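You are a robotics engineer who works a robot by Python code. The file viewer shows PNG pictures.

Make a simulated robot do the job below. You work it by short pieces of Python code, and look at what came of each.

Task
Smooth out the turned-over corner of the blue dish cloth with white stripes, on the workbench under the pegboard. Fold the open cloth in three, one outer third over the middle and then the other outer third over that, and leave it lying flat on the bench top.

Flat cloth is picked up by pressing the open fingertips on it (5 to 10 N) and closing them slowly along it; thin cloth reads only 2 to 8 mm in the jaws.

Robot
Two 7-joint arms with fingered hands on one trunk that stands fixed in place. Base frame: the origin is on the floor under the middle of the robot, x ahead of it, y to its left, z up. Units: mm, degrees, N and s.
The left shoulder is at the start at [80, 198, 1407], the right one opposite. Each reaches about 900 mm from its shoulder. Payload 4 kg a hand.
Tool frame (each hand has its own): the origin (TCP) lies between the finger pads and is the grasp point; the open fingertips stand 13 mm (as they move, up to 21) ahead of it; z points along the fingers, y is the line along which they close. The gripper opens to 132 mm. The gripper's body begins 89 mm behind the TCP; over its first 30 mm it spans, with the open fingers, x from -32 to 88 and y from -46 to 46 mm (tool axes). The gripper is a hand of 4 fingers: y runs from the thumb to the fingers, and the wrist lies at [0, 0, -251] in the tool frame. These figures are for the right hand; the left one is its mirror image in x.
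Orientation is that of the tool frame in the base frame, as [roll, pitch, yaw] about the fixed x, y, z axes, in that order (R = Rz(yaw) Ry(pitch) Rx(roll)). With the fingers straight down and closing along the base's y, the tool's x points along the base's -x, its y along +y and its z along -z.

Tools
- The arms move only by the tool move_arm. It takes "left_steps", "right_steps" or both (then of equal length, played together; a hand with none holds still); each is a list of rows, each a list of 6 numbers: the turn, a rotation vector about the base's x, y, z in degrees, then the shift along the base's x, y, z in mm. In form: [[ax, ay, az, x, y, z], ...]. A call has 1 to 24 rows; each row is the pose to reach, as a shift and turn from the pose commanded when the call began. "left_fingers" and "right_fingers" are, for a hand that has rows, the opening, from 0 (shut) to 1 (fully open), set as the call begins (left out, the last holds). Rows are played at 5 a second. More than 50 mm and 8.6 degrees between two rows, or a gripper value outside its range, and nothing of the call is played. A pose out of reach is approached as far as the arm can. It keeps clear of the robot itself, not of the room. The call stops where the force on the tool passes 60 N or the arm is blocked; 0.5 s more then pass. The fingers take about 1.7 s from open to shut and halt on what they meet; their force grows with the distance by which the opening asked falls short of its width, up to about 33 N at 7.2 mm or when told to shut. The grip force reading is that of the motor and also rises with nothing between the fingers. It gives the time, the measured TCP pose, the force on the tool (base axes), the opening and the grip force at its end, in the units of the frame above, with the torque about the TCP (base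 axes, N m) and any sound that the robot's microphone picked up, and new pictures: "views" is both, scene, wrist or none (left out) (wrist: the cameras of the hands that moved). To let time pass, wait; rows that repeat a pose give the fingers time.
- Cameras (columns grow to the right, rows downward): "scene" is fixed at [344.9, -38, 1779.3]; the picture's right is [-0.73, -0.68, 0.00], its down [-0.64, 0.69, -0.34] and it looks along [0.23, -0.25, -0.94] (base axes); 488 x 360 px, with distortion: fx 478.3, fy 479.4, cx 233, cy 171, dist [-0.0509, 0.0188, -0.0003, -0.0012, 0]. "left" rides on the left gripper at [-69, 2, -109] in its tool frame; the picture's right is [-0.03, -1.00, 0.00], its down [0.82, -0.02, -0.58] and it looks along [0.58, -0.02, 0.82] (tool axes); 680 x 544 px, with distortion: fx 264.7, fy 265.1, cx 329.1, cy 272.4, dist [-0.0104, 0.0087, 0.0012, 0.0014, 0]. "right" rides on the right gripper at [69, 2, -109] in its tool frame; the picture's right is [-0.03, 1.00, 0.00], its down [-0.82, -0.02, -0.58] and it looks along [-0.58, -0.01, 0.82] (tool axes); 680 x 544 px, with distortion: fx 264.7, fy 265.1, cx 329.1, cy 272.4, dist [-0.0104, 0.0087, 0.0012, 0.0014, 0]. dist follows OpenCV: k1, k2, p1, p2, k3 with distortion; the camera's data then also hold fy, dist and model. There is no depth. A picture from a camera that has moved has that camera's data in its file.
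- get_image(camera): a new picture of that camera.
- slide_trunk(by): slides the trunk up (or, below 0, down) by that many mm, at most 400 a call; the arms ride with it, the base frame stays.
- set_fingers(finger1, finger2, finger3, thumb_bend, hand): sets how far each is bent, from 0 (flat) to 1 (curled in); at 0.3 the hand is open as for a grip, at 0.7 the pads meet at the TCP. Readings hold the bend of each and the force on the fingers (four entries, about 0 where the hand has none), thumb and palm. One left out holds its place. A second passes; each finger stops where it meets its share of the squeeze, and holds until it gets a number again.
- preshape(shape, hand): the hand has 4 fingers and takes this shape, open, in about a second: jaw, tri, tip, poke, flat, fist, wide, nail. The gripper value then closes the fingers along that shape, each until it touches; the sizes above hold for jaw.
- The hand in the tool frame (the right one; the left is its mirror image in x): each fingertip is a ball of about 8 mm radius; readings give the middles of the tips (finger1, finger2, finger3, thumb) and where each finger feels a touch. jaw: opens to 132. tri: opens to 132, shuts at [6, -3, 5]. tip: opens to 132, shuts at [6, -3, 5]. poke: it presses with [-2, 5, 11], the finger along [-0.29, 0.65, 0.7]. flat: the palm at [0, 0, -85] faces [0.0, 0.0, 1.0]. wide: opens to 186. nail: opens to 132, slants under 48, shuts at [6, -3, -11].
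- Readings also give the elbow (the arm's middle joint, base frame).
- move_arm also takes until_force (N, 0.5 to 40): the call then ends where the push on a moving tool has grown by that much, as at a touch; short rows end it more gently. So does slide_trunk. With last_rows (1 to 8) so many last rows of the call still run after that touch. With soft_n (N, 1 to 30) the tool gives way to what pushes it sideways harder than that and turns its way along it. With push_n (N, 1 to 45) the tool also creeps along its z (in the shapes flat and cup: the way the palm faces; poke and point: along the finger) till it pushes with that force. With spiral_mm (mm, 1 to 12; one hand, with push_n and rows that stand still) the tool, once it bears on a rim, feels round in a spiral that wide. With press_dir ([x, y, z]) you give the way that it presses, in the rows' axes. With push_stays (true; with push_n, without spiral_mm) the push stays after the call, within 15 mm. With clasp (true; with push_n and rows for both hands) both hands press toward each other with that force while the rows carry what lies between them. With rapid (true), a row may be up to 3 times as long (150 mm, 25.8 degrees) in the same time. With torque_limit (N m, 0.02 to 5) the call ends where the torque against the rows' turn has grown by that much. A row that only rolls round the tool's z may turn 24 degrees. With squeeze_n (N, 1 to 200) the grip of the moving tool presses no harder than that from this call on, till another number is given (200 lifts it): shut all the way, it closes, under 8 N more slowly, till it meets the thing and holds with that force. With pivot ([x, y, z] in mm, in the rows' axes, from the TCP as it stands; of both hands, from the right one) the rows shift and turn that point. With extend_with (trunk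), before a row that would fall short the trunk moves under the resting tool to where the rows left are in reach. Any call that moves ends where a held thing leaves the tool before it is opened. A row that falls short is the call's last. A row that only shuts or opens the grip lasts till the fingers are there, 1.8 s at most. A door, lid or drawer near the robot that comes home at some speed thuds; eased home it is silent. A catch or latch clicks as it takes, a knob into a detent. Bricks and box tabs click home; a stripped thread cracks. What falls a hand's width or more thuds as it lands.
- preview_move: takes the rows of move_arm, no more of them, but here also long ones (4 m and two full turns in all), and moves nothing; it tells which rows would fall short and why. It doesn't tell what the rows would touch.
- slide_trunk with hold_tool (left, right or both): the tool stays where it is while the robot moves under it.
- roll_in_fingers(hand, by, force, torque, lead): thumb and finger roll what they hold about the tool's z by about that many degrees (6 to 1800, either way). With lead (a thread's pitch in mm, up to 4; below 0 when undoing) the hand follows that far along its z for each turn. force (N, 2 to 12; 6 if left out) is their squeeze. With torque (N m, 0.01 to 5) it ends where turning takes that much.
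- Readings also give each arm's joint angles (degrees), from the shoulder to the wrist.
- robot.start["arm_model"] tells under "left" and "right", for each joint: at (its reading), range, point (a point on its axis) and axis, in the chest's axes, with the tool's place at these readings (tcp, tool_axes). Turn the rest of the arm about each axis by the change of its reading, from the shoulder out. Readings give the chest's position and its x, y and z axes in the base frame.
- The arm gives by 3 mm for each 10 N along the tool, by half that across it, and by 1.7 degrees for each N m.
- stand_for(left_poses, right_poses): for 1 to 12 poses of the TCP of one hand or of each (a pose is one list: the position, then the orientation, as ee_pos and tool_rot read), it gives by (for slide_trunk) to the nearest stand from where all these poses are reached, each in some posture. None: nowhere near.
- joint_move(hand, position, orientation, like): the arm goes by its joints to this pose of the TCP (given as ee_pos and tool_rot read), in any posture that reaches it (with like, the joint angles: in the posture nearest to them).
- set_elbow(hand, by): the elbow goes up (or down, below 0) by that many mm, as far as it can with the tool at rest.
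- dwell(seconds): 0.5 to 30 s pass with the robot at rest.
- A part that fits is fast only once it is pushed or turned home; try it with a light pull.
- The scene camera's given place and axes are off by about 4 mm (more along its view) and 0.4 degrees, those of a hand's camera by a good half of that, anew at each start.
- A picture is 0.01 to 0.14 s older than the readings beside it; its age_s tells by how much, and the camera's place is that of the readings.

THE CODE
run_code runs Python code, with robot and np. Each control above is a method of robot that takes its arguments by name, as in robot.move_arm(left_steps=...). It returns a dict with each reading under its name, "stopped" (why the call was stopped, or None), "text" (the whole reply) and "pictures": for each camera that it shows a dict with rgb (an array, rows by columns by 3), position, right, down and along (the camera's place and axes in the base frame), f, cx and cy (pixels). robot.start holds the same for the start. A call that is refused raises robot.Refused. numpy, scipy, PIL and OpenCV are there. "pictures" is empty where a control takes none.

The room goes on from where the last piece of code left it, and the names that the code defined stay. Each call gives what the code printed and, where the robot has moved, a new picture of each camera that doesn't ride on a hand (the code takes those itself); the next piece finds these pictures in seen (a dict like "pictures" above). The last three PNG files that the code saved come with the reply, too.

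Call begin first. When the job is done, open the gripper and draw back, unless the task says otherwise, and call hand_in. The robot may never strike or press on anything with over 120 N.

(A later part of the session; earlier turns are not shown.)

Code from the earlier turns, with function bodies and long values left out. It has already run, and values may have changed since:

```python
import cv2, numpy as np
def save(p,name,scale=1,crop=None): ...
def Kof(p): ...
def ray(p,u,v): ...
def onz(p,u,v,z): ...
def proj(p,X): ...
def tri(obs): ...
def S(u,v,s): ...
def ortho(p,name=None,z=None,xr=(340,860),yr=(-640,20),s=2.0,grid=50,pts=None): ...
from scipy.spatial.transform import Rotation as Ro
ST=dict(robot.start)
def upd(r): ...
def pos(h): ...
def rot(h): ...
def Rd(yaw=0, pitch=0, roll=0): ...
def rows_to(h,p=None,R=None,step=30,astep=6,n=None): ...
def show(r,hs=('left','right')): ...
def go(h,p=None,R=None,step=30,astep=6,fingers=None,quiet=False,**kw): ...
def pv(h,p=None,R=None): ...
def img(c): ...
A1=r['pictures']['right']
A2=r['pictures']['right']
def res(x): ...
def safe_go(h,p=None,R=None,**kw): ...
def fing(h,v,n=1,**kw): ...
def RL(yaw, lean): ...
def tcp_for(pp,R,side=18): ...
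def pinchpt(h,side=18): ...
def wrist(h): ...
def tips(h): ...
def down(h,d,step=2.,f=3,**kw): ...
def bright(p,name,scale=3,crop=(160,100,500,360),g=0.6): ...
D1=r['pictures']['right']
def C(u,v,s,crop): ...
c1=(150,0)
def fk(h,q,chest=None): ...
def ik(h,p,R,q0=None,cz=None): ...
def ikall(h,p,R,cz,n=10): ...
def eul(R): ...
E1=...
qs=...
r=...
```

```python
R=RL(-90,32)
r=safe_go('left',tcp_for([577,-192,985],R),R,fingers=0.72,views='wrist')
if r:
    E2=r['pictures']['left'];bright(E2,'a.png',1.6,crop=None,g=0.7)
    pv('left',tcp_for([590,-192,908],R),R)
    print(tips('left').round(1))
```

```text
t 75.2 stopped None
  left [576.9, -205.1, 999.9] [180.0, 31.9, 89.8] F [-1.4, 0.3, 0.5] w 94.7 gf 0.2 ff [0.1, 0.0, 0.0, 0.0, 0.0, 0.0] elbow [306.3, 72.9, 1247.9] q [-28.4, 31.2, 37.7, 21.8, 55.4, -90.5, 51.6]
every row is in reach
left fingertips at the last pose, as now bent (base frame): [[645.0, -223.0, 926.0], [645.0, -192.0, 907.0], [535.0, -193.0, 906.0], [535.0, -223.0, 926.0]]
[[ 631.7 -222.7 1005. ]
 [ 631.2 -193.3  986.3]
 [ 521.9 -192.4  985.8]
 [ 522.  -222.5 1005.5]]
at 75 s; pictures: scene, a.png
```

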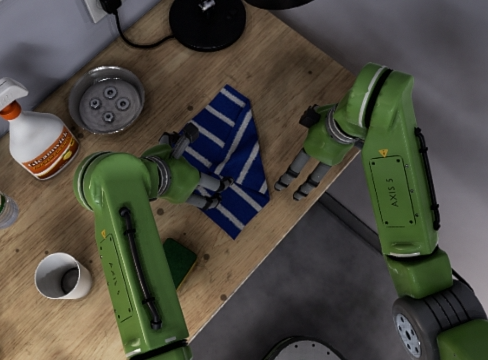

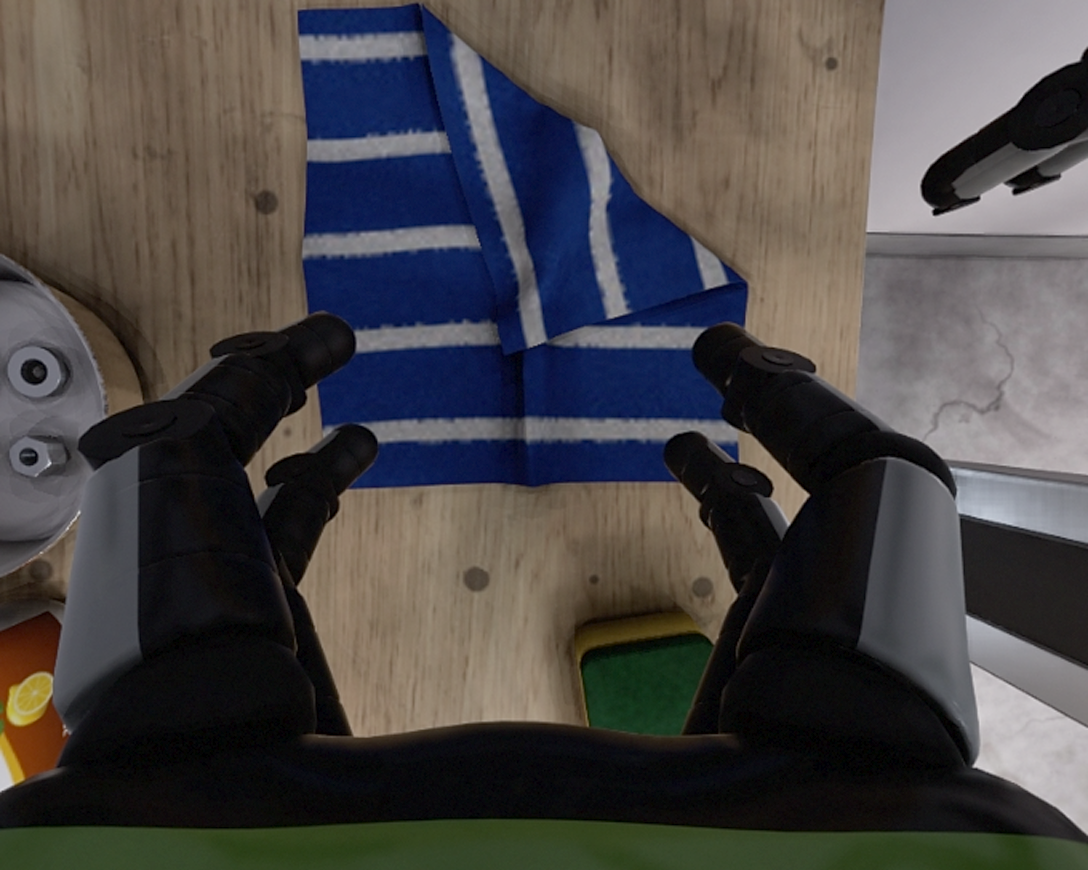

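```python
R=RL(-90,32)
r=go('left',tcp_for([577,-188,922],R),R,step=15)
r=go('left',tcp_for([577,-188,918],R),R,step=4)
r=down('left',14,1,2.5);show(r,['left']);print(tips('left').round(1))
r=upd(robot.move_arm(left_steps=[[0]*6]*5,push_n=5,press_dir=[0,0,-1],views='wrist'));show(r,['left']);print(tips('left').round(1))
bright(r['pictures']['left'],'a.png',1.6,crop=(0,0,680,430),g=0.7)
r=upd(robot.move_arm(left_steps=[[0,0,0,2,0,0],[0,0,0,4,0,0],[0,0,0,4,0,0],[0,0,0,4,0,0]],left_fingers=0.78,push_n=5,press_dir=[0,0,-1]));show(r,['left'])
r=upd(robot.move_arm(left_steps=[[0,0,0,2,0,0],[0,0,0,4,0,0],[0,0,0,4,0,0],[0,0,0,4,0,0]],left_fingers=0.84,push_n=5,press_dir=[0,0,-1],views='wrist'));show(r,['left']);print(tips('left').round(1))
bright(r['pictures']['left'],'b.png',1.6,crop=(0,0,680,430),g=0.7)
```

```text
t 76.8 stopped None
  left [577.3, -200.3, 933.6] [179.9, 31.9, 89.9] F [0.2, -0.4, 0.3] w 94.7 gf 0.1 ff [0.0, 0.1, 0.0, 0.1, 0.1, 0.0] elbow [312.4, 73.8, 1233.7] q [-28.0, 36.6, 24.5, 19.6, 53.1, -79.8, 42.0]
t 77.3 stopped None
  left [576.0, -201.0, 931.5] [179.9, 31.9, 89.9] F [-0.6, -0.5, 0.1] w 94.7 gf 0.1 ff [0.0, 0.0, 0.0, 0.0, 0.0, 0.0] elbow [310.9, 73.4, 1233.5] q [-28.1, 36.6, 24.4, 19.7, 52.9, -79.5, 42.0]
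t 80.2 stopped stopped in row 12 (left hand): the force on the tool changed by as much as was asked; the commanded pose now lies on the row's line, as far along as the tool got
  left [577.3, -200.2, 924.8] [-180.0, 31.9, 89.9] F [-0.5, 0.3, 0.9] w 94.7 gf 0.0 ff [0.0, 0.1, 0.6, 0.0, 0.0, 0.1] elbow [313.6, 71.0, 1232.4] q [-28.1, 38.3, 21.7, 19.0, 52.7, -77.8, 40.5]
[[ 632.2 -217.7  929.9]
 [ 631.6 -188.3  911.2]
 [ 521.9 -187.7  910. ]
 [ 522.5 -217.7  930.4]]
t 81.3 stopped None
  left [577.2, -200.3, 924.4] [179.9, 32.2, 89.9] F [0.7, 1.1, 5.3] w 94.5 gf 0.0 ff [0.1, 2.4, 3.7, 0.0, 0.1, 0.1] elbow [316.7, 71.6, 1233.0] q [-28.1, 38.5, 21.3, 19.0, 52.9, -77.4, 40.0]
[[ 632.1 -217.8  929.7]
 [ 631.5 -188.4  910.8]
 [ 520.2 -187.5  910.5]
 [ 522.4 -217.8  930. ]]
t 82.6 stopped None
  left [581.2, -202.0, 924.1] [-179.8, 32.2, 90.1] F [-0.1, -0.2, 3.3] w 104.7 gf 0.1 ff [0.0, 2.6, 1.5, 0.0, 0.0, 0.0] elbow [323.6, 68.8, 1236.7] q [-27.8, 41.3, 18.6, 17.8, 53.1, -76.7, 39.0]
t 83.9 stopped None
  left [583.9, -200.6, 924.0] [-179.8, 32.2, 90.0] F [-0.1, -0.4, 5.4] w 111.7 gf 0.1 ff [0.1, 1.7, 2.4, 0.0, 0.0, 0.1] elbow [329.9, 69.0, 1242.0] q [-27.7, 43.5, 16.2, 17.1, 53.0, -75.9, 38.1]
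[[ 647.  -219.8  927.9]
 [ 649.  -187.6  910.3]
 [ 519.2 -187.8  909.7]
 [ 519.2 -218.3  929.5]]
at 84 s; pictures: scene, a.png, b.png
```

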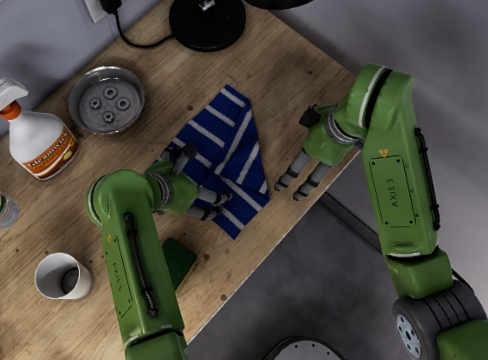

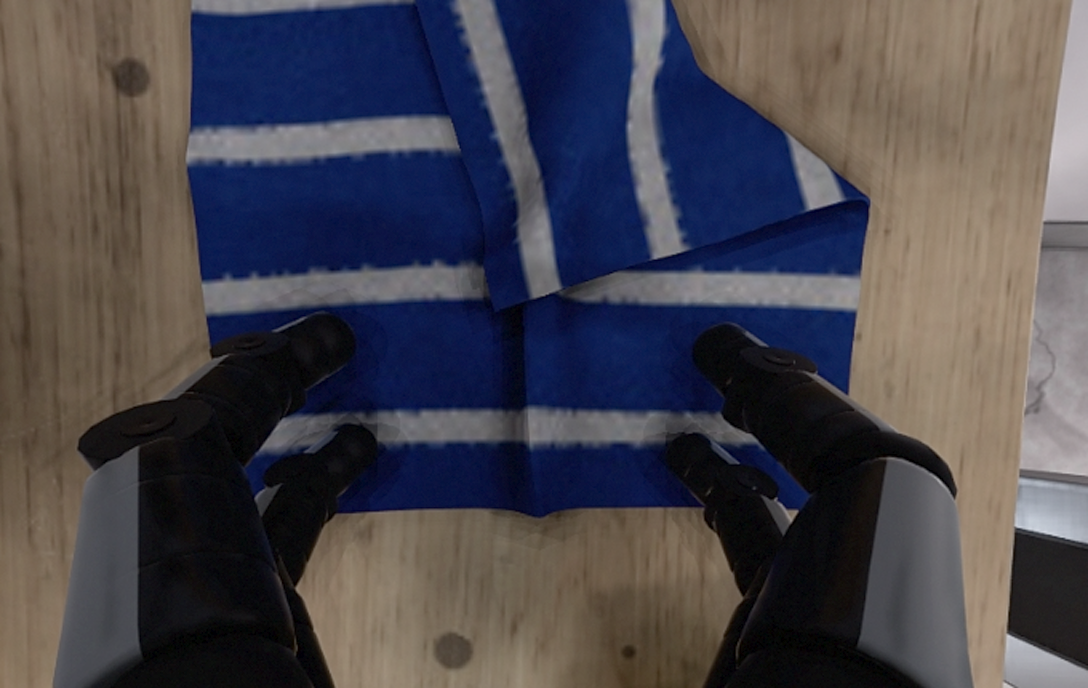

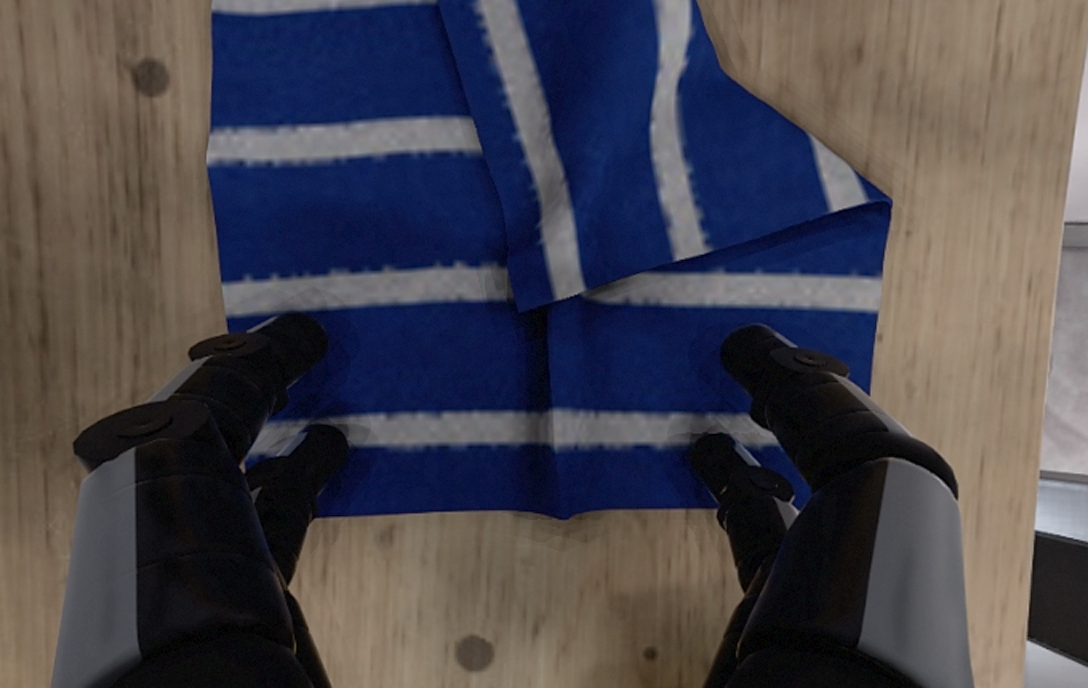

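```python
r=upd(robot.dwell(seconds=0.5));print(r['text'])
L=img('left');bright(L,'a.png',6,crop=(150,230,300,340),g=0.5);bright(L,'b.png',6,crop=(400,230,550,340),g=0.5)
Rr=img('right');bright(Rr,'c.png',4,crop=(300,180,600,400),g=0.6)
```

```text
t: 84.4
left_ee_pos: [583.5, -200.6, 923.9]
left_tool_rot: [-179.7, 32.2, 90.1]
left_ft_force: [-0.2, -0.5, 3.3]
left_mean force: [-0.33, -0.14, 4.28]
left_moment: [0.02, 0.06, -0.02]
left_gripper_width: 111.2
left_gripper_force: 0.1
left_shape: jaw
left_bend: [0.37, 0.35, 0.36, 0.36]
left_finger forces: [0.1, 1.4, 2.4, 0.1, 0.0, 0.0]
left_fingertips: [[-18.3, 63.1, 6.7], [18.3, 65.1, 4.4], [18.5, -64.7, 5.5], [-17.9, -64.7, 5.0]]
left_touch: [-, [23.2, 70.7, 12.5], [23.2, -69.0, 13.8], -]
left_joint angles: [-27.7, 43.7, 16.1, 17.0, 53.1, -75.9, 38.0]
left_elbow: [329.9, 69.0, 1242.0]
right_ee_pos: [461.1, -350.5, 998.9]
right_tool_rot: [179.8, 15.1, -160.4]
right_ft_force: [0.5, -0.5, -0.5]
right_mean force: [-0.07, -0.28, -0.08]
right_moment: [-0.02, 0.0, -0.03]
right_gripper_width: 131.4
right_gripper_force: 0.1
right_shape: jaw
right_bend: [0.3, 0.3, 0.3, 0.3]
right_finger forces: [0.1, 0.1, 0.0, 0.1, 0.1, 0.1]
right_fingertips: [[18.5, 74.2, 6.6], [-17.9, 75.0, 5.2], [-17.6, -74.4, 5.4], [17.6, -73.9, 6.2]]
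right_joint angles: [28.9, -8.8, 35.3, 94.5, 135.9, 143.0, -9.5]
right_elbow: [152.3, -236.8, 1115.3]
trunk travel left (down, up): [-827.0, 13.0]
chest position: [3.0, -2.4, 1417.3]
chest axes: [[1.0, 0.0, -0.0021], [0.0, 1.0, 0.0013], [0.0021, -0.0013, 1.0]]
at 84 s; pictures: scene, a.png, b.png, c.png
```

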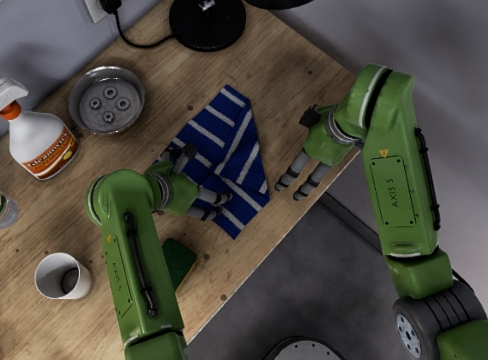

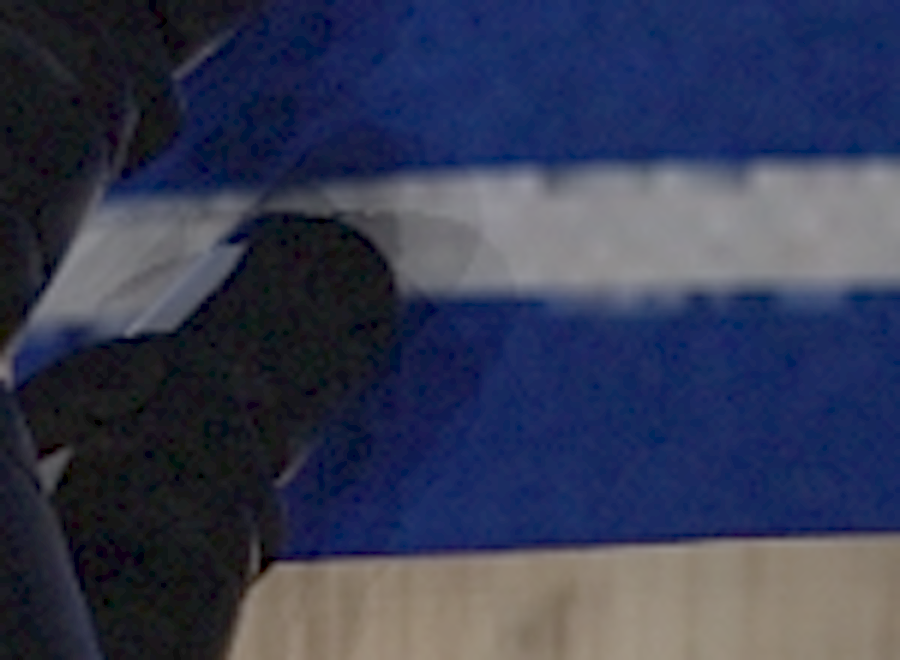

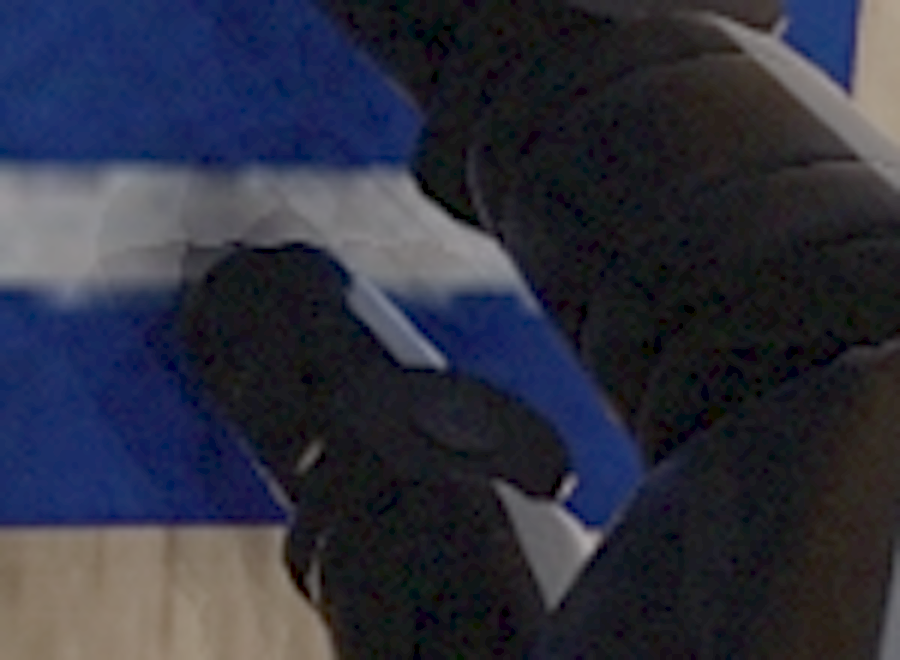

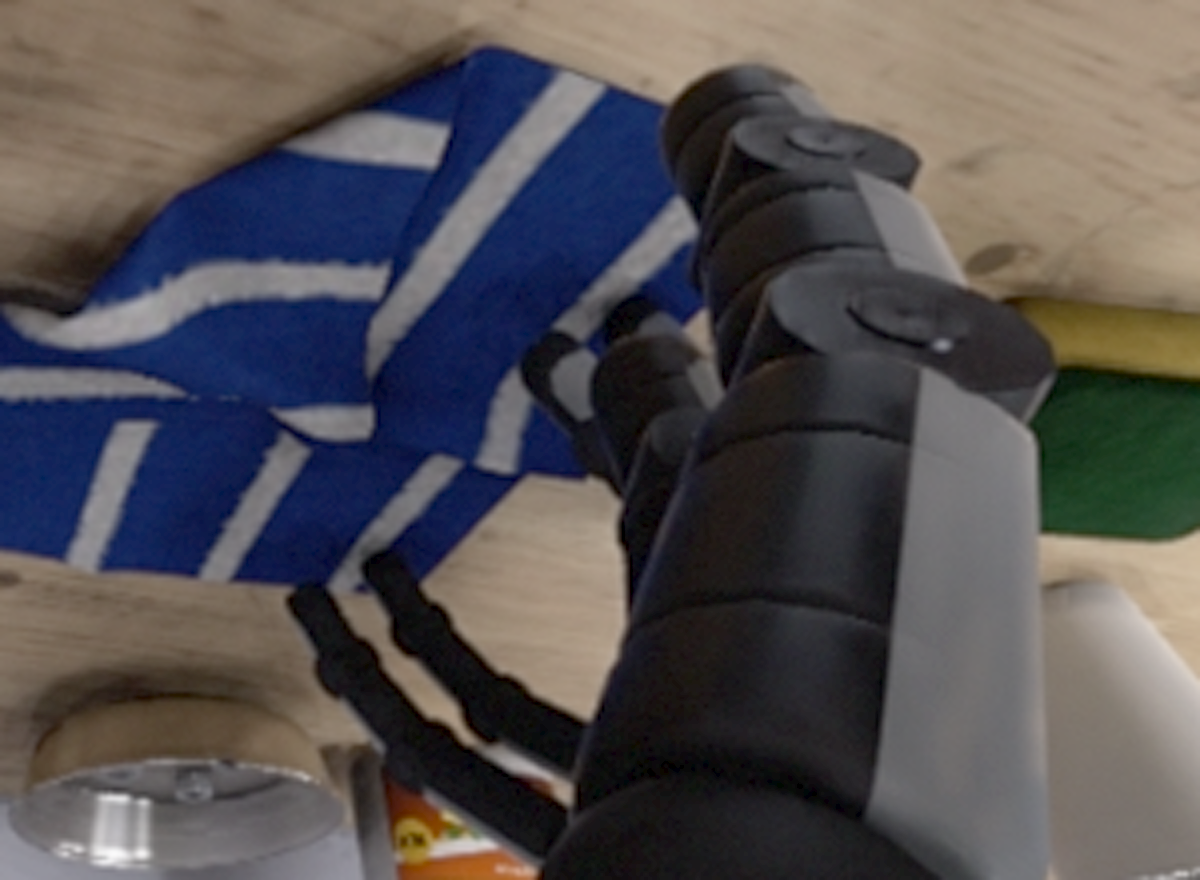

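```python
r=upd(robot.move_arm(left_steps=[[0]*6]*6,push_n=10,press_dir=[0,0,-1]));show(r,['left']);print(r.get('left_touch'),tips('left').round(1))
r=upd(robot.move_arm(left_steps=[[0,0,0,2,0,0],[0,0,0,4,0,0],[0,0,0,4,0,0],[0,0,0,4,0,0]],left_fingers=0.91,push_n=10,press_dir=[0,0,-1],views='wrist'));show(r,['left']);print(r.get('left_touch'),tips('left').round(1))
bright(r['pictures']['left'],'a.png',1.6,crop=(0,0,680,430),g=0.7)
r=upd(robot.move_arm(left_steps=[[0,0,0,2,0,0],[0,0,0,4,0,0],[0,0,0,4,0,0],[0,0,0,4,0,0]],left_fingers=0.98,push_n=10,press_dir=[0,0,-1],views='wrist'));show(r,['left']);print(r.get('left_touch'),tips('left').round(1))
bright(r['pictures']['left'],'b.png',1.6,crop=(0,0,680,430),g=0.7)
```

```text
t 85.8 stopped None
  left [585.6, -201.6, 923.2] [179.9, 32.2, 90.0] F [-1.0, 1.1, 11.0] w 111.2 gf 0.1 ff [0.0, 5.7, 4.8, 0.0, 0.0, 0.1] elbow [328.3, 67.9, 1245.4] q [-27.7, 44.6, 14.9, 16.8, 52.7, -75.1, 37.6]
[None, [22.8, 69.1, 13.3], [22.3, -70.1, 12.7], None] [[ 648.7 -220.6  927.4]
 [ 650.2 -189.7  910. ]
 [ 520.5 -189.   909.3]
 [ 520.9 -219.5  928.4]]
t 87.1 stopped None
  left [589.6, -201.9, 922.5] [-179.9, 32.2, 90.0] F [0.1, 1.0, 8.3] w 121.0 gf 0.1 ff [0.0, 1.9, 4.6, 0.0, 0.0, 0.0] elbow [333.5, 66.3, 1249.6] q [-27.5, 47.6, 11.8, 15.9, 52.8, -74.3, 36.5]
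[None, [23.1, 76.4, 13.1], [23.6, -72.7, 13.1], None] [[ 657.8 -220.4  927.1]
 [ 659.3 -189.3  908.3]
 [ 521.9 -189.7  908. ]
 [ 521.9 -219.9  927.5]]
t 88.4 stopped None
  left [594.0, -202.5, 922.7] [-180.0, 32.2, 90.0] F [-0.8, 0.8, 10.7] w 130.3 gf 0.0 ff [0.0, 0.1, 0.1, 0.1, 0.1, 0.1] elbow [340.3, 61.7, 1259.5] q [-27.3, 52.1, 6.3, 15.1, 52.6, -72.4, 34.6]
None [[ 667.1 -221.4  927.5]
 [ 668.9 -189.8  908.8]
 [ 519.1 -190.6  908.8]
 [ 521.8 -220.   928.7]]
at 88 s; pictures: scene, a.png, b.png
```

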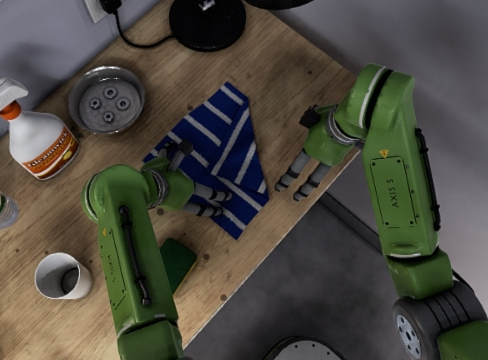

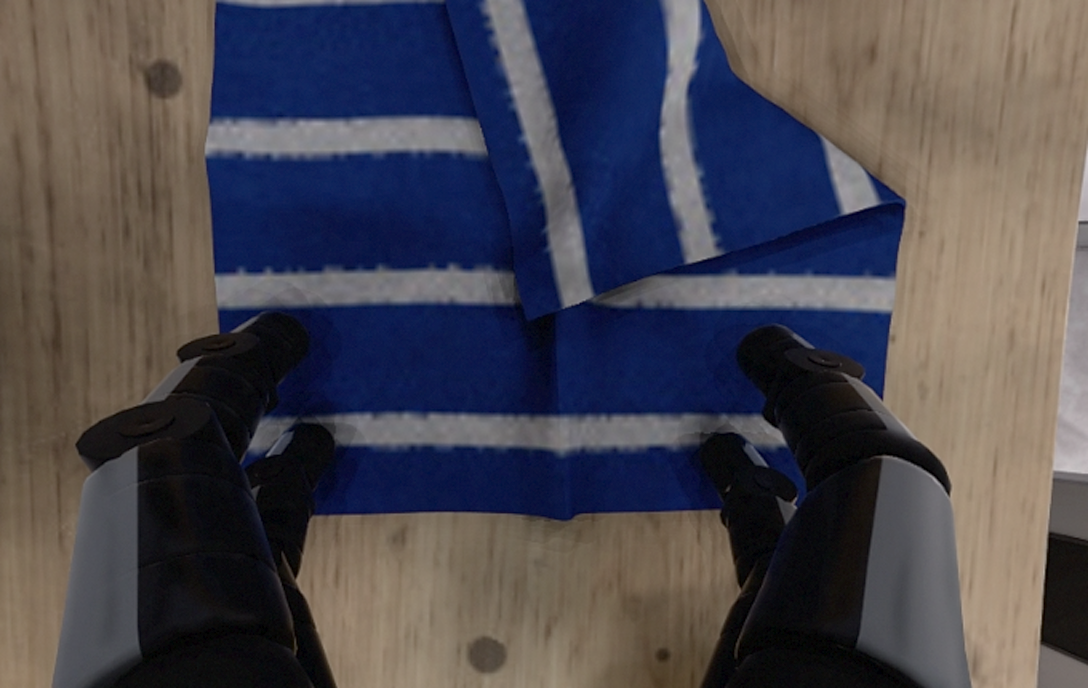

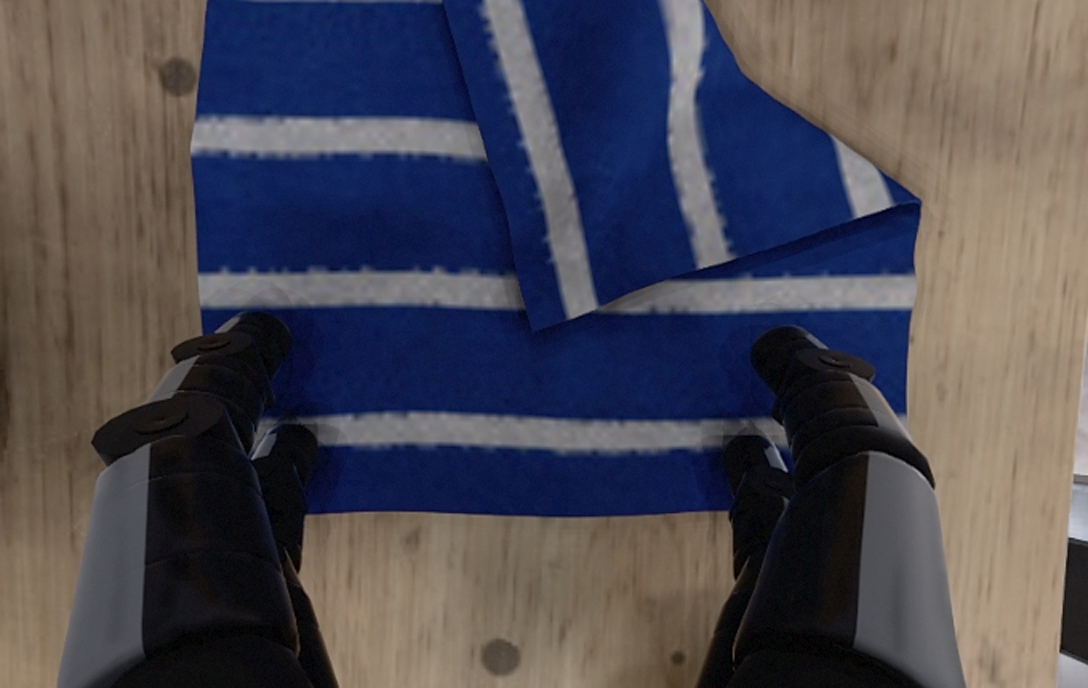

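```python
r=upd(robot.move_arm(left_steps=[[0]*6]*3,push_n=8,press_dir=[0,0,-1],push_stays=True,views='wrist'));show(r,['left'])
E3=r['pictures']['left']
for n,(u,v) in dict(tip=(535,331),e1=(445,5),e2=(733,262),F2=(921,202)).items(): print(n,onz(E3,*S(u,v,1.6),903).round(1))
ortho(E3,'a.png',z=903,xr=(440,720),yr=(-380,-150),s=4,grid=20)
R=RL(57,24)
r=safe_go('right',tcp_for([545,-300,945],R),R,fingers=0.1,views='both');show(r,['left'])
bright(r['pictures']['right'],'b.png',1.6,crop=(0,0,680,430),g=0.7)
```

```text
t 89.5 stopped None
  left [593.9, -202.6, 922.7] [179.9, 32.2, 90.1] F [-0.6, 0.3, 8.1] w 129.5 gf 0.1 ff [0.0, 0.0, 0.2, 0.0, 0.0, 0.1] elbow [344.3, 61.3, 1255.7] q [-27.4, 51.5, 7.0, 15.2, 52.6, -72.5, 34.8]
tip [ 592.3 -230.2  903. ]
e1 [ 624.9 -336.6  903. ]
e2 [ 524.5 -255.5  903. ]
F2 [ 461.  -277.2  903. ]
t 91.4 stopped None
  right [553.1, -289.6, 957.0] [-180.0, 23.8, -122.9] F [0.1, 0.4, 1.2] w 28.1 gf 0.1 ff [0.1, 0.0, 0.0, 0.1, 0.0, 0.0] elbow [217.5, -255.1, 1127.1] q [22.9, 9.2, 23.5, 75.1, 158.6, 127.5, -29.0]
t 91.4 stopped None
  left [595.4, -201.6, 921.8] [179.9, 32.2, 90.1] F [-0.7, 0.9, 9.1] w 129.4 gf 0.0 ff [0.1, 0.5, 0.4, 0.1, 0.0, 0.1] elbow [341.3, 62.5, 1256.0] q [-27.3, 50.8, 8.1, 15.2, 52.6, -72.9, 35.2]
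at 92 s; pictures: scene, a.png, b.png
```

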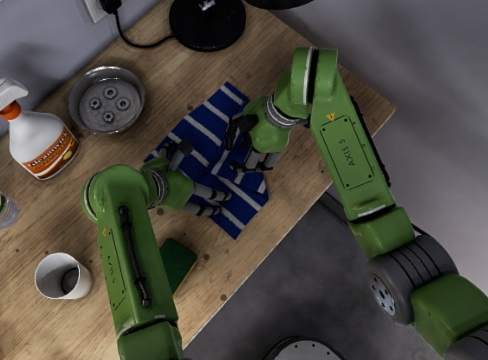

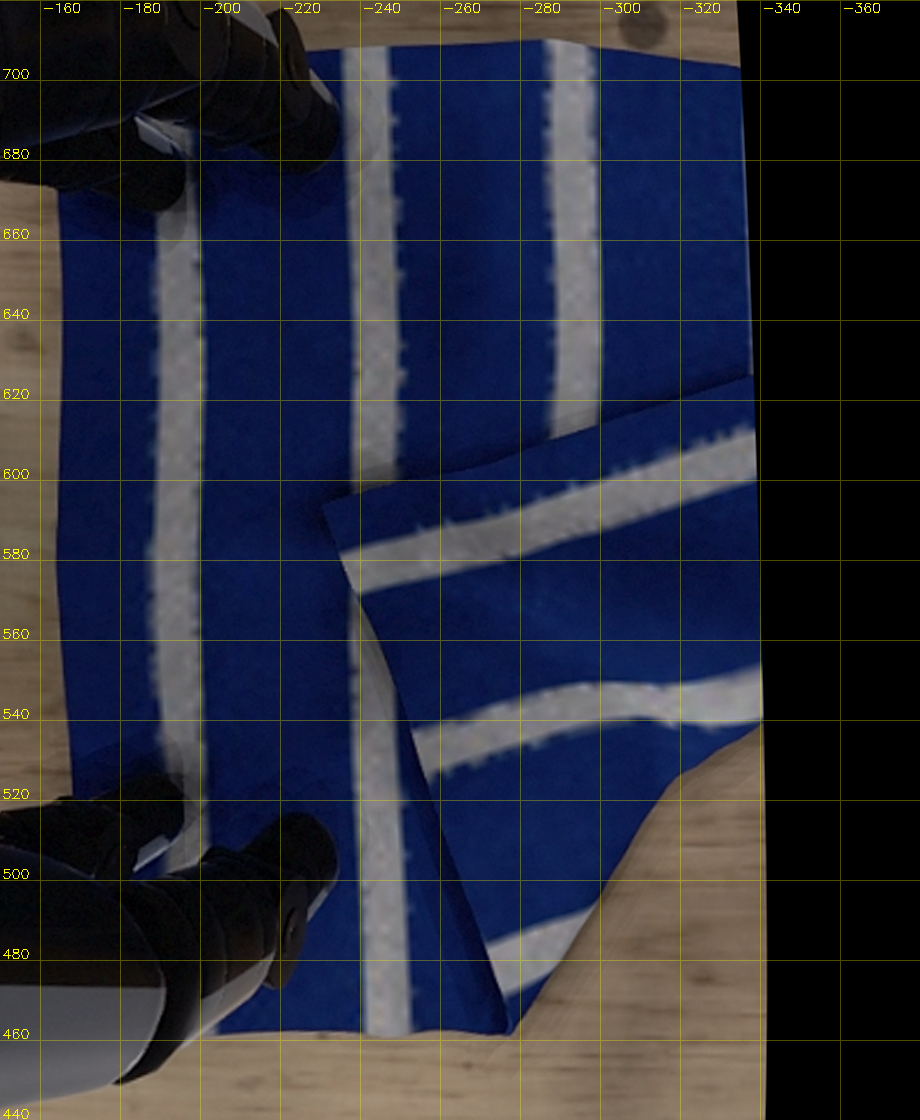

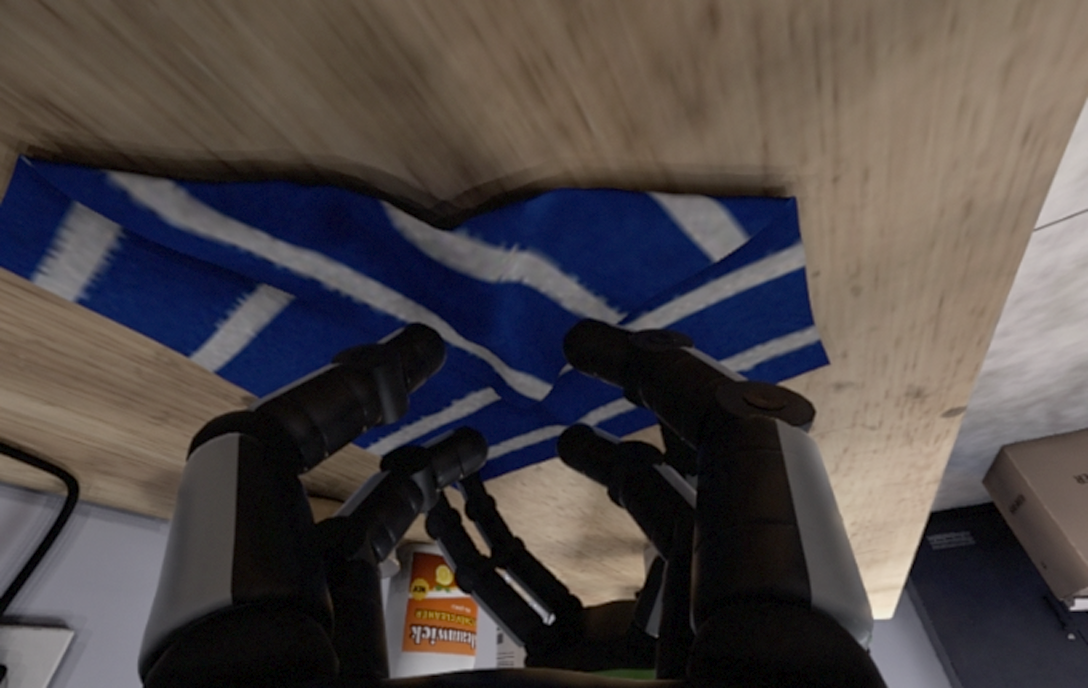

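```python
F1=r['pictures']['right'];E4=img('left')
bright(F1,'a.png',6,crop=(240,110,440,290),g=0.6)
bright(E4,'b.png',5,crop=(270,20,490,230),g=0.6)
```

```text
at 92 s; pictures: a.png, b.png
```

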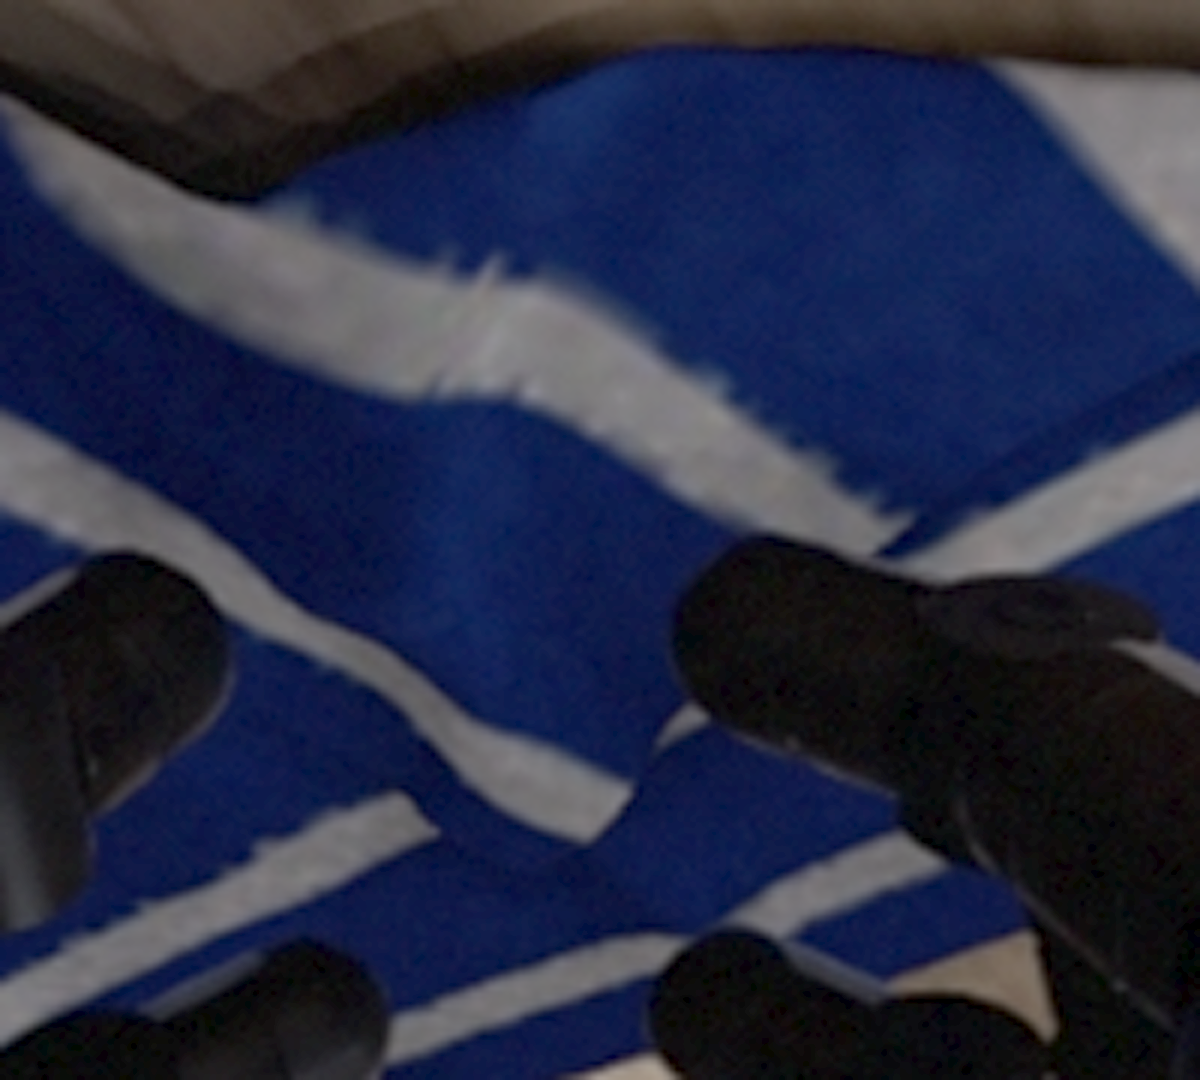

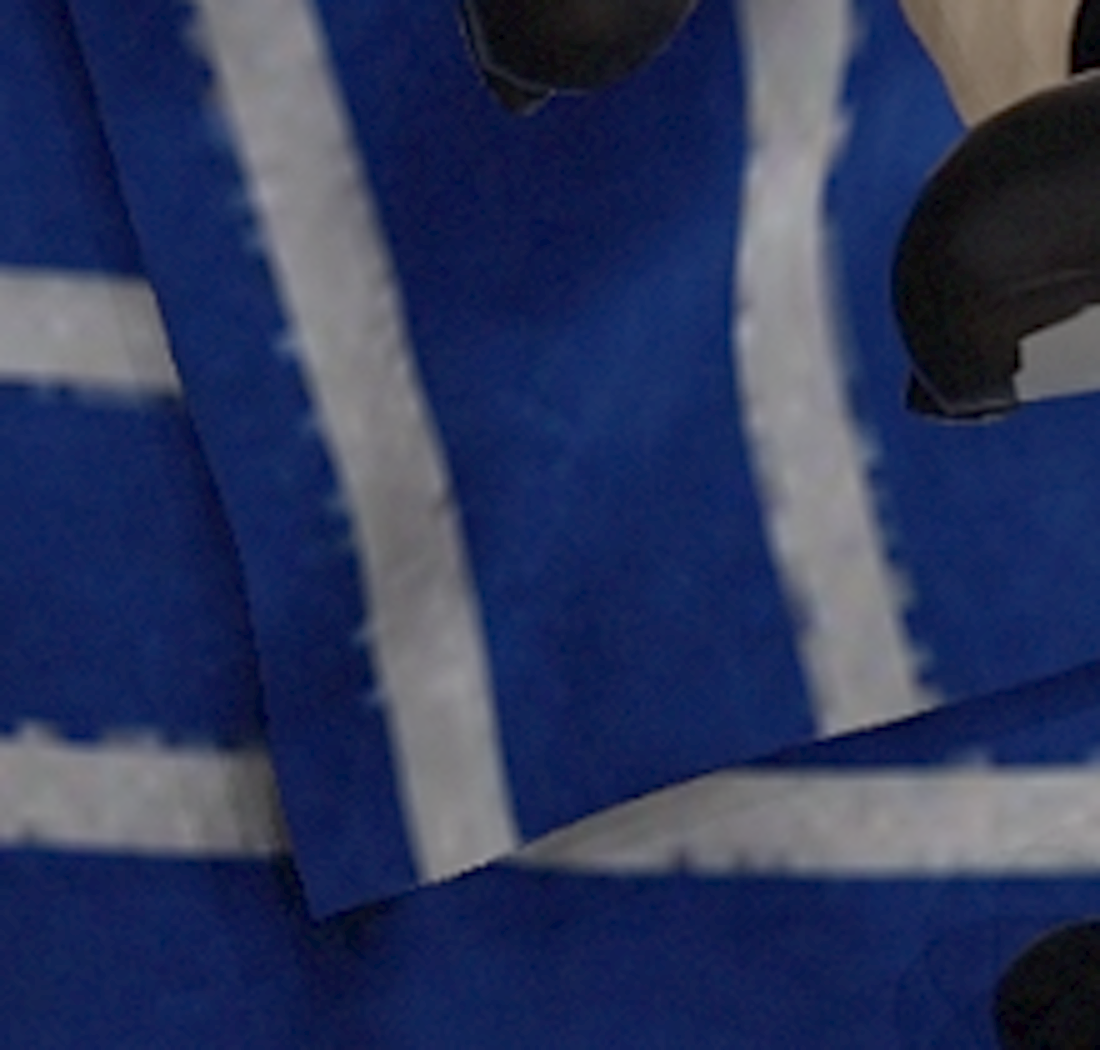

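```python
cF=(240,110);cE=(270,20)
for n,a,b in [('s1 outer',(588,843),(422,884)),('s1 inner',(634,790),(522,848)),('s2 a',(878,553),(818,738)),('s2 b',(915,515),(942,703))]:
    X,e=tri([(F1,*C(*a,6,cF)),(E4,*C(*b,5,cE))]);print(n,X.round(1),np.round(e,1))
X,e=tri([(F1,*S(830,363,1.6)),(D1,*C(1124,16,3,c1))]);print(X,e)
X,e=tri([(F1,*S(793,197,1.6)),(E3,*S(921,202,1.6))]);print(X,e)
```

```text
s1 outer [ 580.9 -234.6  909.2] [0. 0.]
s1 inner [ 570.5 -239.2  908.1] [0.4 0.4]
s2 a [ 533.4 -253.2  900.5] [2.2 2.2]
s2 b [ 524.3 -257.4  904.2] [1. 1.]
[ 460.85299466 -170.43627648  899.50565542] [0.47086239287777587, 0.47086239287773884]
[ 466.38225228 -274.9665023   907.7026037 ] [0.893369941437198, 0.8933699414372095]
at 92 s; pictures: none, as the robot has not moved
```

```python
cam=dict(position=np.array([69,2,-109.]),right=np.array([-0.03,1,0]),down=np.array([-0.82,-0.02,-0.58]),along=np.array([-0.58,-0.01,0.82]),f=264.7,fy=265.1,cx=329.1,cy=272.4,dist=np.array([-0.0104,0.0087,0.0012,0.0014,0]))
def onx(u,v,x): o,d=ray(cam,*S(u,v,1.5));return (o+d*(x-o[0])/d[0]).round()
print('shut',onx(570,318,28),onx(662,370,29),'0.3',onx(641,320,28),onx(738,378,29),'open',onx(762,325,28),onx(797,388,29))
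def handpts(h,p,R,op):
    y=7+66*op;j1=np.interp(op,[0,.3,1],[27,46,76]);z1=np.interp(op,[0,.3,1],[-9,-9,-17]);j2=np.interp(op,[0,.3,1],[42,60,72]);z2=np.interp(op,[0,.3,1],[-36,-38,-46])
    out=[]
    for sx in(-18,18):
        for sy in(-1,1):
            ch=np.array([[sx,sy*y,5],[sx,sy*j1,z1],[sx,sy*j2,z2],[sx,sy*35,-92]])
            for a,b,rr in zip(ch[:-1],ch[1:],(10,13,14)):
                for t in np.linspace(0,1,6): out.append(np.r_[a+(b-a)*t,rr])
    m=1 if h=='right' else -1
    for z in (-105,-130,-160,-200): out.append([0,0,z,48])
    out.append([m*72,0,-112,22]);out.append([0,0,-251,57])
    out=np.array(out,float);out[:,:3]=p+R.apply(out[:,:3]);return out
def clear(A,B): return float((np.linalg.norm(A[:,None,:3]-B[None,:,:3],axis=2)-A[:,None,3]-B[None,:,3]).min())
Lp=handpts('left',pos('left'),rot('left'),0.98)
for yaw,lean in [(57,24),(57,32),(65,24),(70,24),(70,30),(80,20),(90,15)]:
    R=RL(yaw,lean);p=tcp_for([581,-253,911],R)
    q,e,_=ik('right',p,R)
    print(yaw,lean,round(clear(Lp,handpts('right',p,R,0.1))),q,e)
```

```text
shut [ 28.  21. -11.] [ 29.  34. -41.] 0.3 [ 28.  39. -13.] [ 29.  47. -44.] open [ 28.  66. -18.] [ 29.  56. -48.]
57 24 4 [ 16.  29. -12.  86. 163. 117. -18.] 3.5
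57 32 4 [ 17.  28. -12.  89. 163. 122. -21.] 33.5
65 24 2 [ 16.  31. -12.  82. 163. 120. -28.] 0.9
70 24 2 [ 16.  25.   3.  71. 163. 120. -34.] 0.0
70 30 5 [ 18.  33. -12.  81. 163. 125. -37.] 19.2
80 20 2 [ 14.  22.  16.  59. 158. 122. -44.] 0.0
90 15 0 [ 12.  23.  18.  56. 151. 124. -53.] 0.0
at 92 s; pictures: none, as the robot has not moved
```

```python
R=RL(60,20);p=tcp_for([569,-272,925],R)
print(clear(Lp,handpts('right',p,R,0.1)),clear(Lp,handpts('right',p-[0,0,14],R,0.1)))
r=safe_go('right',p,R,step=10)
r=down('right',16,1,1.5);show(r);print(tips('right').round(1))
r=upd(robot.move_arm(right_steps=[[0]*6]*4,push_n=2,press_dir=[0,0,-1]));show(r)
sv=np.array([-0.59,-0.81,0])
r=upd(robot.move_arm(right_steps=[[0,0,0,*(sv*2.5*(i+1))] for i in range(8)],push_n=2,press_dir=[0,0,-1],views='wrist'));show(r)
bright(r['pictures']['right'],'a.png',1.6,crop=(0,0,680,430),g=0.7)
bright(img('left'),'b.png',1.6,crop=(0,0,680,430),g=0.7)
```

```text
12.05246272568693 6.013425423860568
t 93.1 stopped None
  right [575.1, -258.5, 935.4] [-179.9, 20.3, -119.9] F [-0.5, -0.1, 0.1] w 12.8 gf 0.2 ff [0.1, 0.0, 0.0, 0.0, 0.0, 0.0] elbow [235.3, -242.0, 1137.0] q [16.7, 13.9, 20.1, 69.7, 158.2, 121.5, -24.7]
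t 96.9 stopped stopped in row 16 (right hand): the force on the tool changed by as much as was asked; the commanded pose now lies on the row's line, as far along as the tool got
  left [594.5, -201.8, 921.4] [180.0, 32.2, 90.1] F [0.2, 0.8, 7.3] w 129.3 gf 0.1 ff [0.0, 0.0, 0.0, 0.0, 0.0, 0.0] elbow [341.3, 62.5, 1256.0] q [-27.4, 50.8, 8.0, 15.2, 52.7, -72.9, 35.1]
  right [576.0, -255.9, 922.2] [-179.9, 20.3, -119.9] F [0.4, -0.3, 0.6] w 12.8 gf 0.0 ff [0.0, 0.0, 0.1, 0.0, 0.1, 0.1] elbow [234.2, -243.4, 1132.8] q [16.6, 14.3, 18.6, 68.8, 159.8, 118.4, -23.6]
[[ 556.  -261.8  911.5]
 [ 572.1 -232.4  924. ]
 [ 597.1 -247.   923.9]
 [ 580.4 -275.7  911.5]]
t 97.9 stopped None
  left [594.1, -201.8, 921.4] [180.0, 32.2, 90.1] F [0.1, -0.5, 8.0] w 129.2 gf 0.1 ff [0.1, 0.1, 0.2, 0.1, 0.0, 0.1] elbow [341.3, 62.5, 1256.0] q [-27.4, 50.9, 7.9, 15.1, 52.7, -72.9, 35.0]
  right [576.6, -256.2, 919.7] [-179.9, 20.4, -119.9] F [0.8, 1.0, 3.2] w 14.7 gf 0.1 ff [0.6, 0.0, 0.1, 0.0, 0.0, 0.1] elbow [234.2, -243.4, 1132.8] q [16.6, 14.4, 18.4, 68.6, 160.0, 118.1, -23.5]
t 99.9 stopped None
  left [594.3, -201.9, 921.4] [179.9, 32.2, 90.1] F [-0.1, 0.1, 7.9] w 129.6 gf 0.1 ff [0.0, 0.0, 0.2, 0.0, 0.0, 0.0] elbow [341.3, 62.5, 1256.0] q [-27.4, 50.8, 8.0, 15.2, 52.6, -72.8, 35.1]
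  right [564.9, -273.4, 922.6] [-179.9, 20.4, -119.9] F [0.3, 1.5, 1.6] w 12.8 gf 0.0 ff [0.3, 0.0, 0.0, 0.0, 0.0, 0.0] elbow [227.4, -248.6, 1131.8] q [18.9, 12.6, 19.5, 69.9, 159.1, 120.2, -26.6]
at 100 s; pictures: scene, a.png, b.png
```

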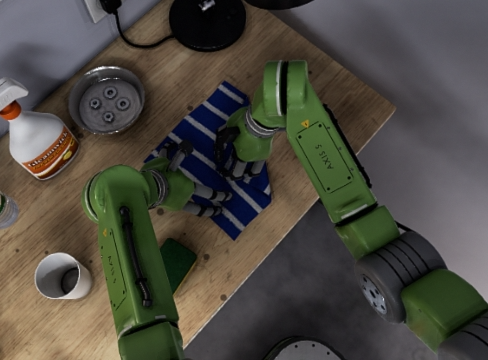

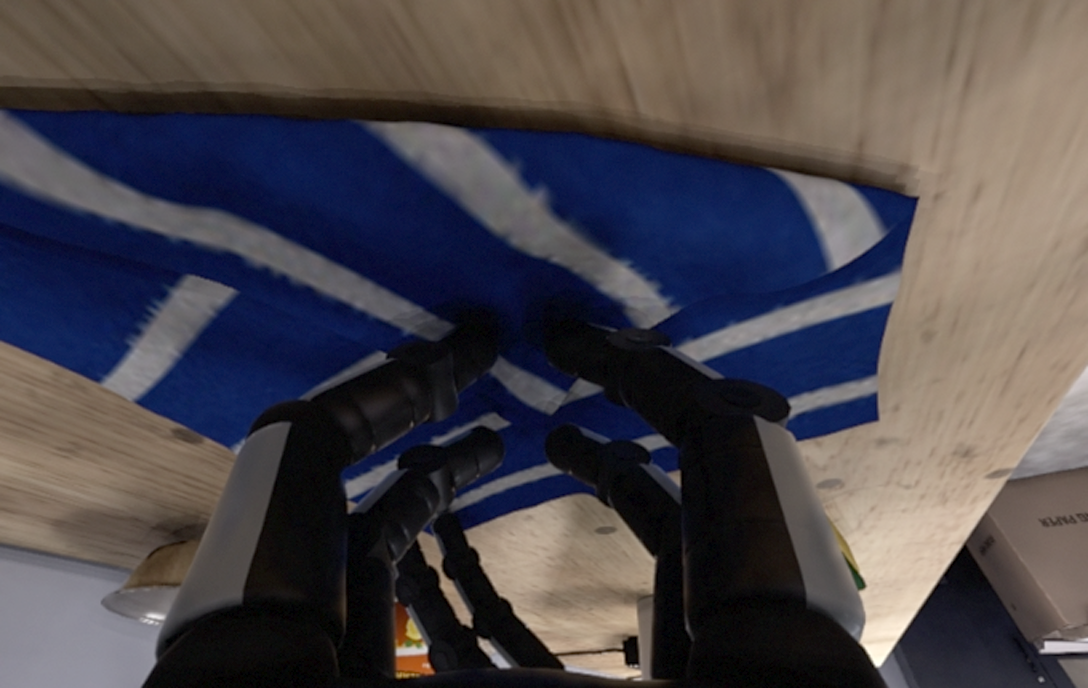

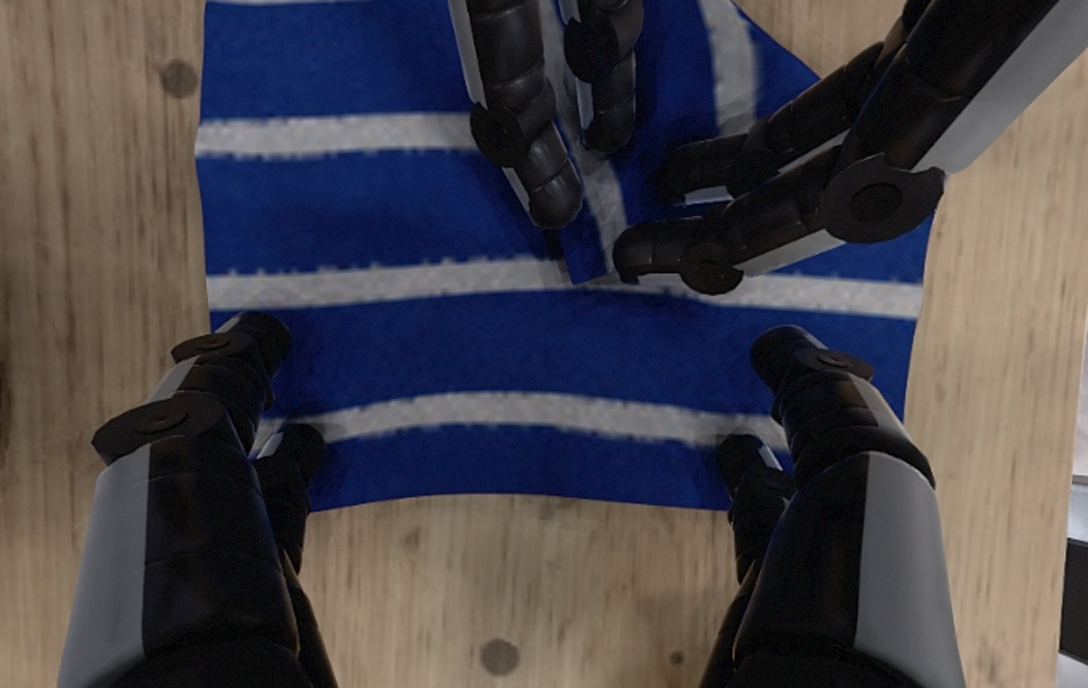

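```python
def wipe(h,v,f=2,step=3,**kw):
    v=np.array(v,float);n=int(min(24,np.ceil(np.linalg.norm(v)/step)))
    return upd(robot.move_arm(**{h+'_steps':[[0,0,0,*(v*(i+1)/n)] for i in range(n)]},push_n=f,press_dir=[0,0,-1],**kw))
r=wipe('right',sv*30,2,views='wrist');show(r)
bright(r['pictures']['right'],'a.png',1.6,crop=(0,0,680,430),g=0.7)
bright(img('left'),'b.png',1.6,crop=(0,0,680,430),g=0.7)
```

```text
t 102.4 stopped None
  left [594.3, -201.9, 921.3] [-179.8, 32.2, 90.0] F [0.6, -0.5, 7.5] w 129.0 gf 0.0 ff [0.1, 0.0, 0.1, 0.0, 0.0, 0.0] elbow [342.9, 62.6, 1258.1] q [-27.3, 51.1, 7.7, 15.1, 52.8, -72.9, 35.0]
  right [545.6, -297.3, 921.6] [-179.9, 20.4, -119.9] F [-0.3, 0.4, 2.1] w 14.0 gf 0.0 ff [0.3, 0.0, 0.0, 0.1, 0.0, 0.1] elbow [218.2, -254.6, 1128.9] q [22.5, 10.7, 20.7, 71.1, 157.9, 122.8, -31.3]
at 102 s; pictures: scene, a.png, b.png
```

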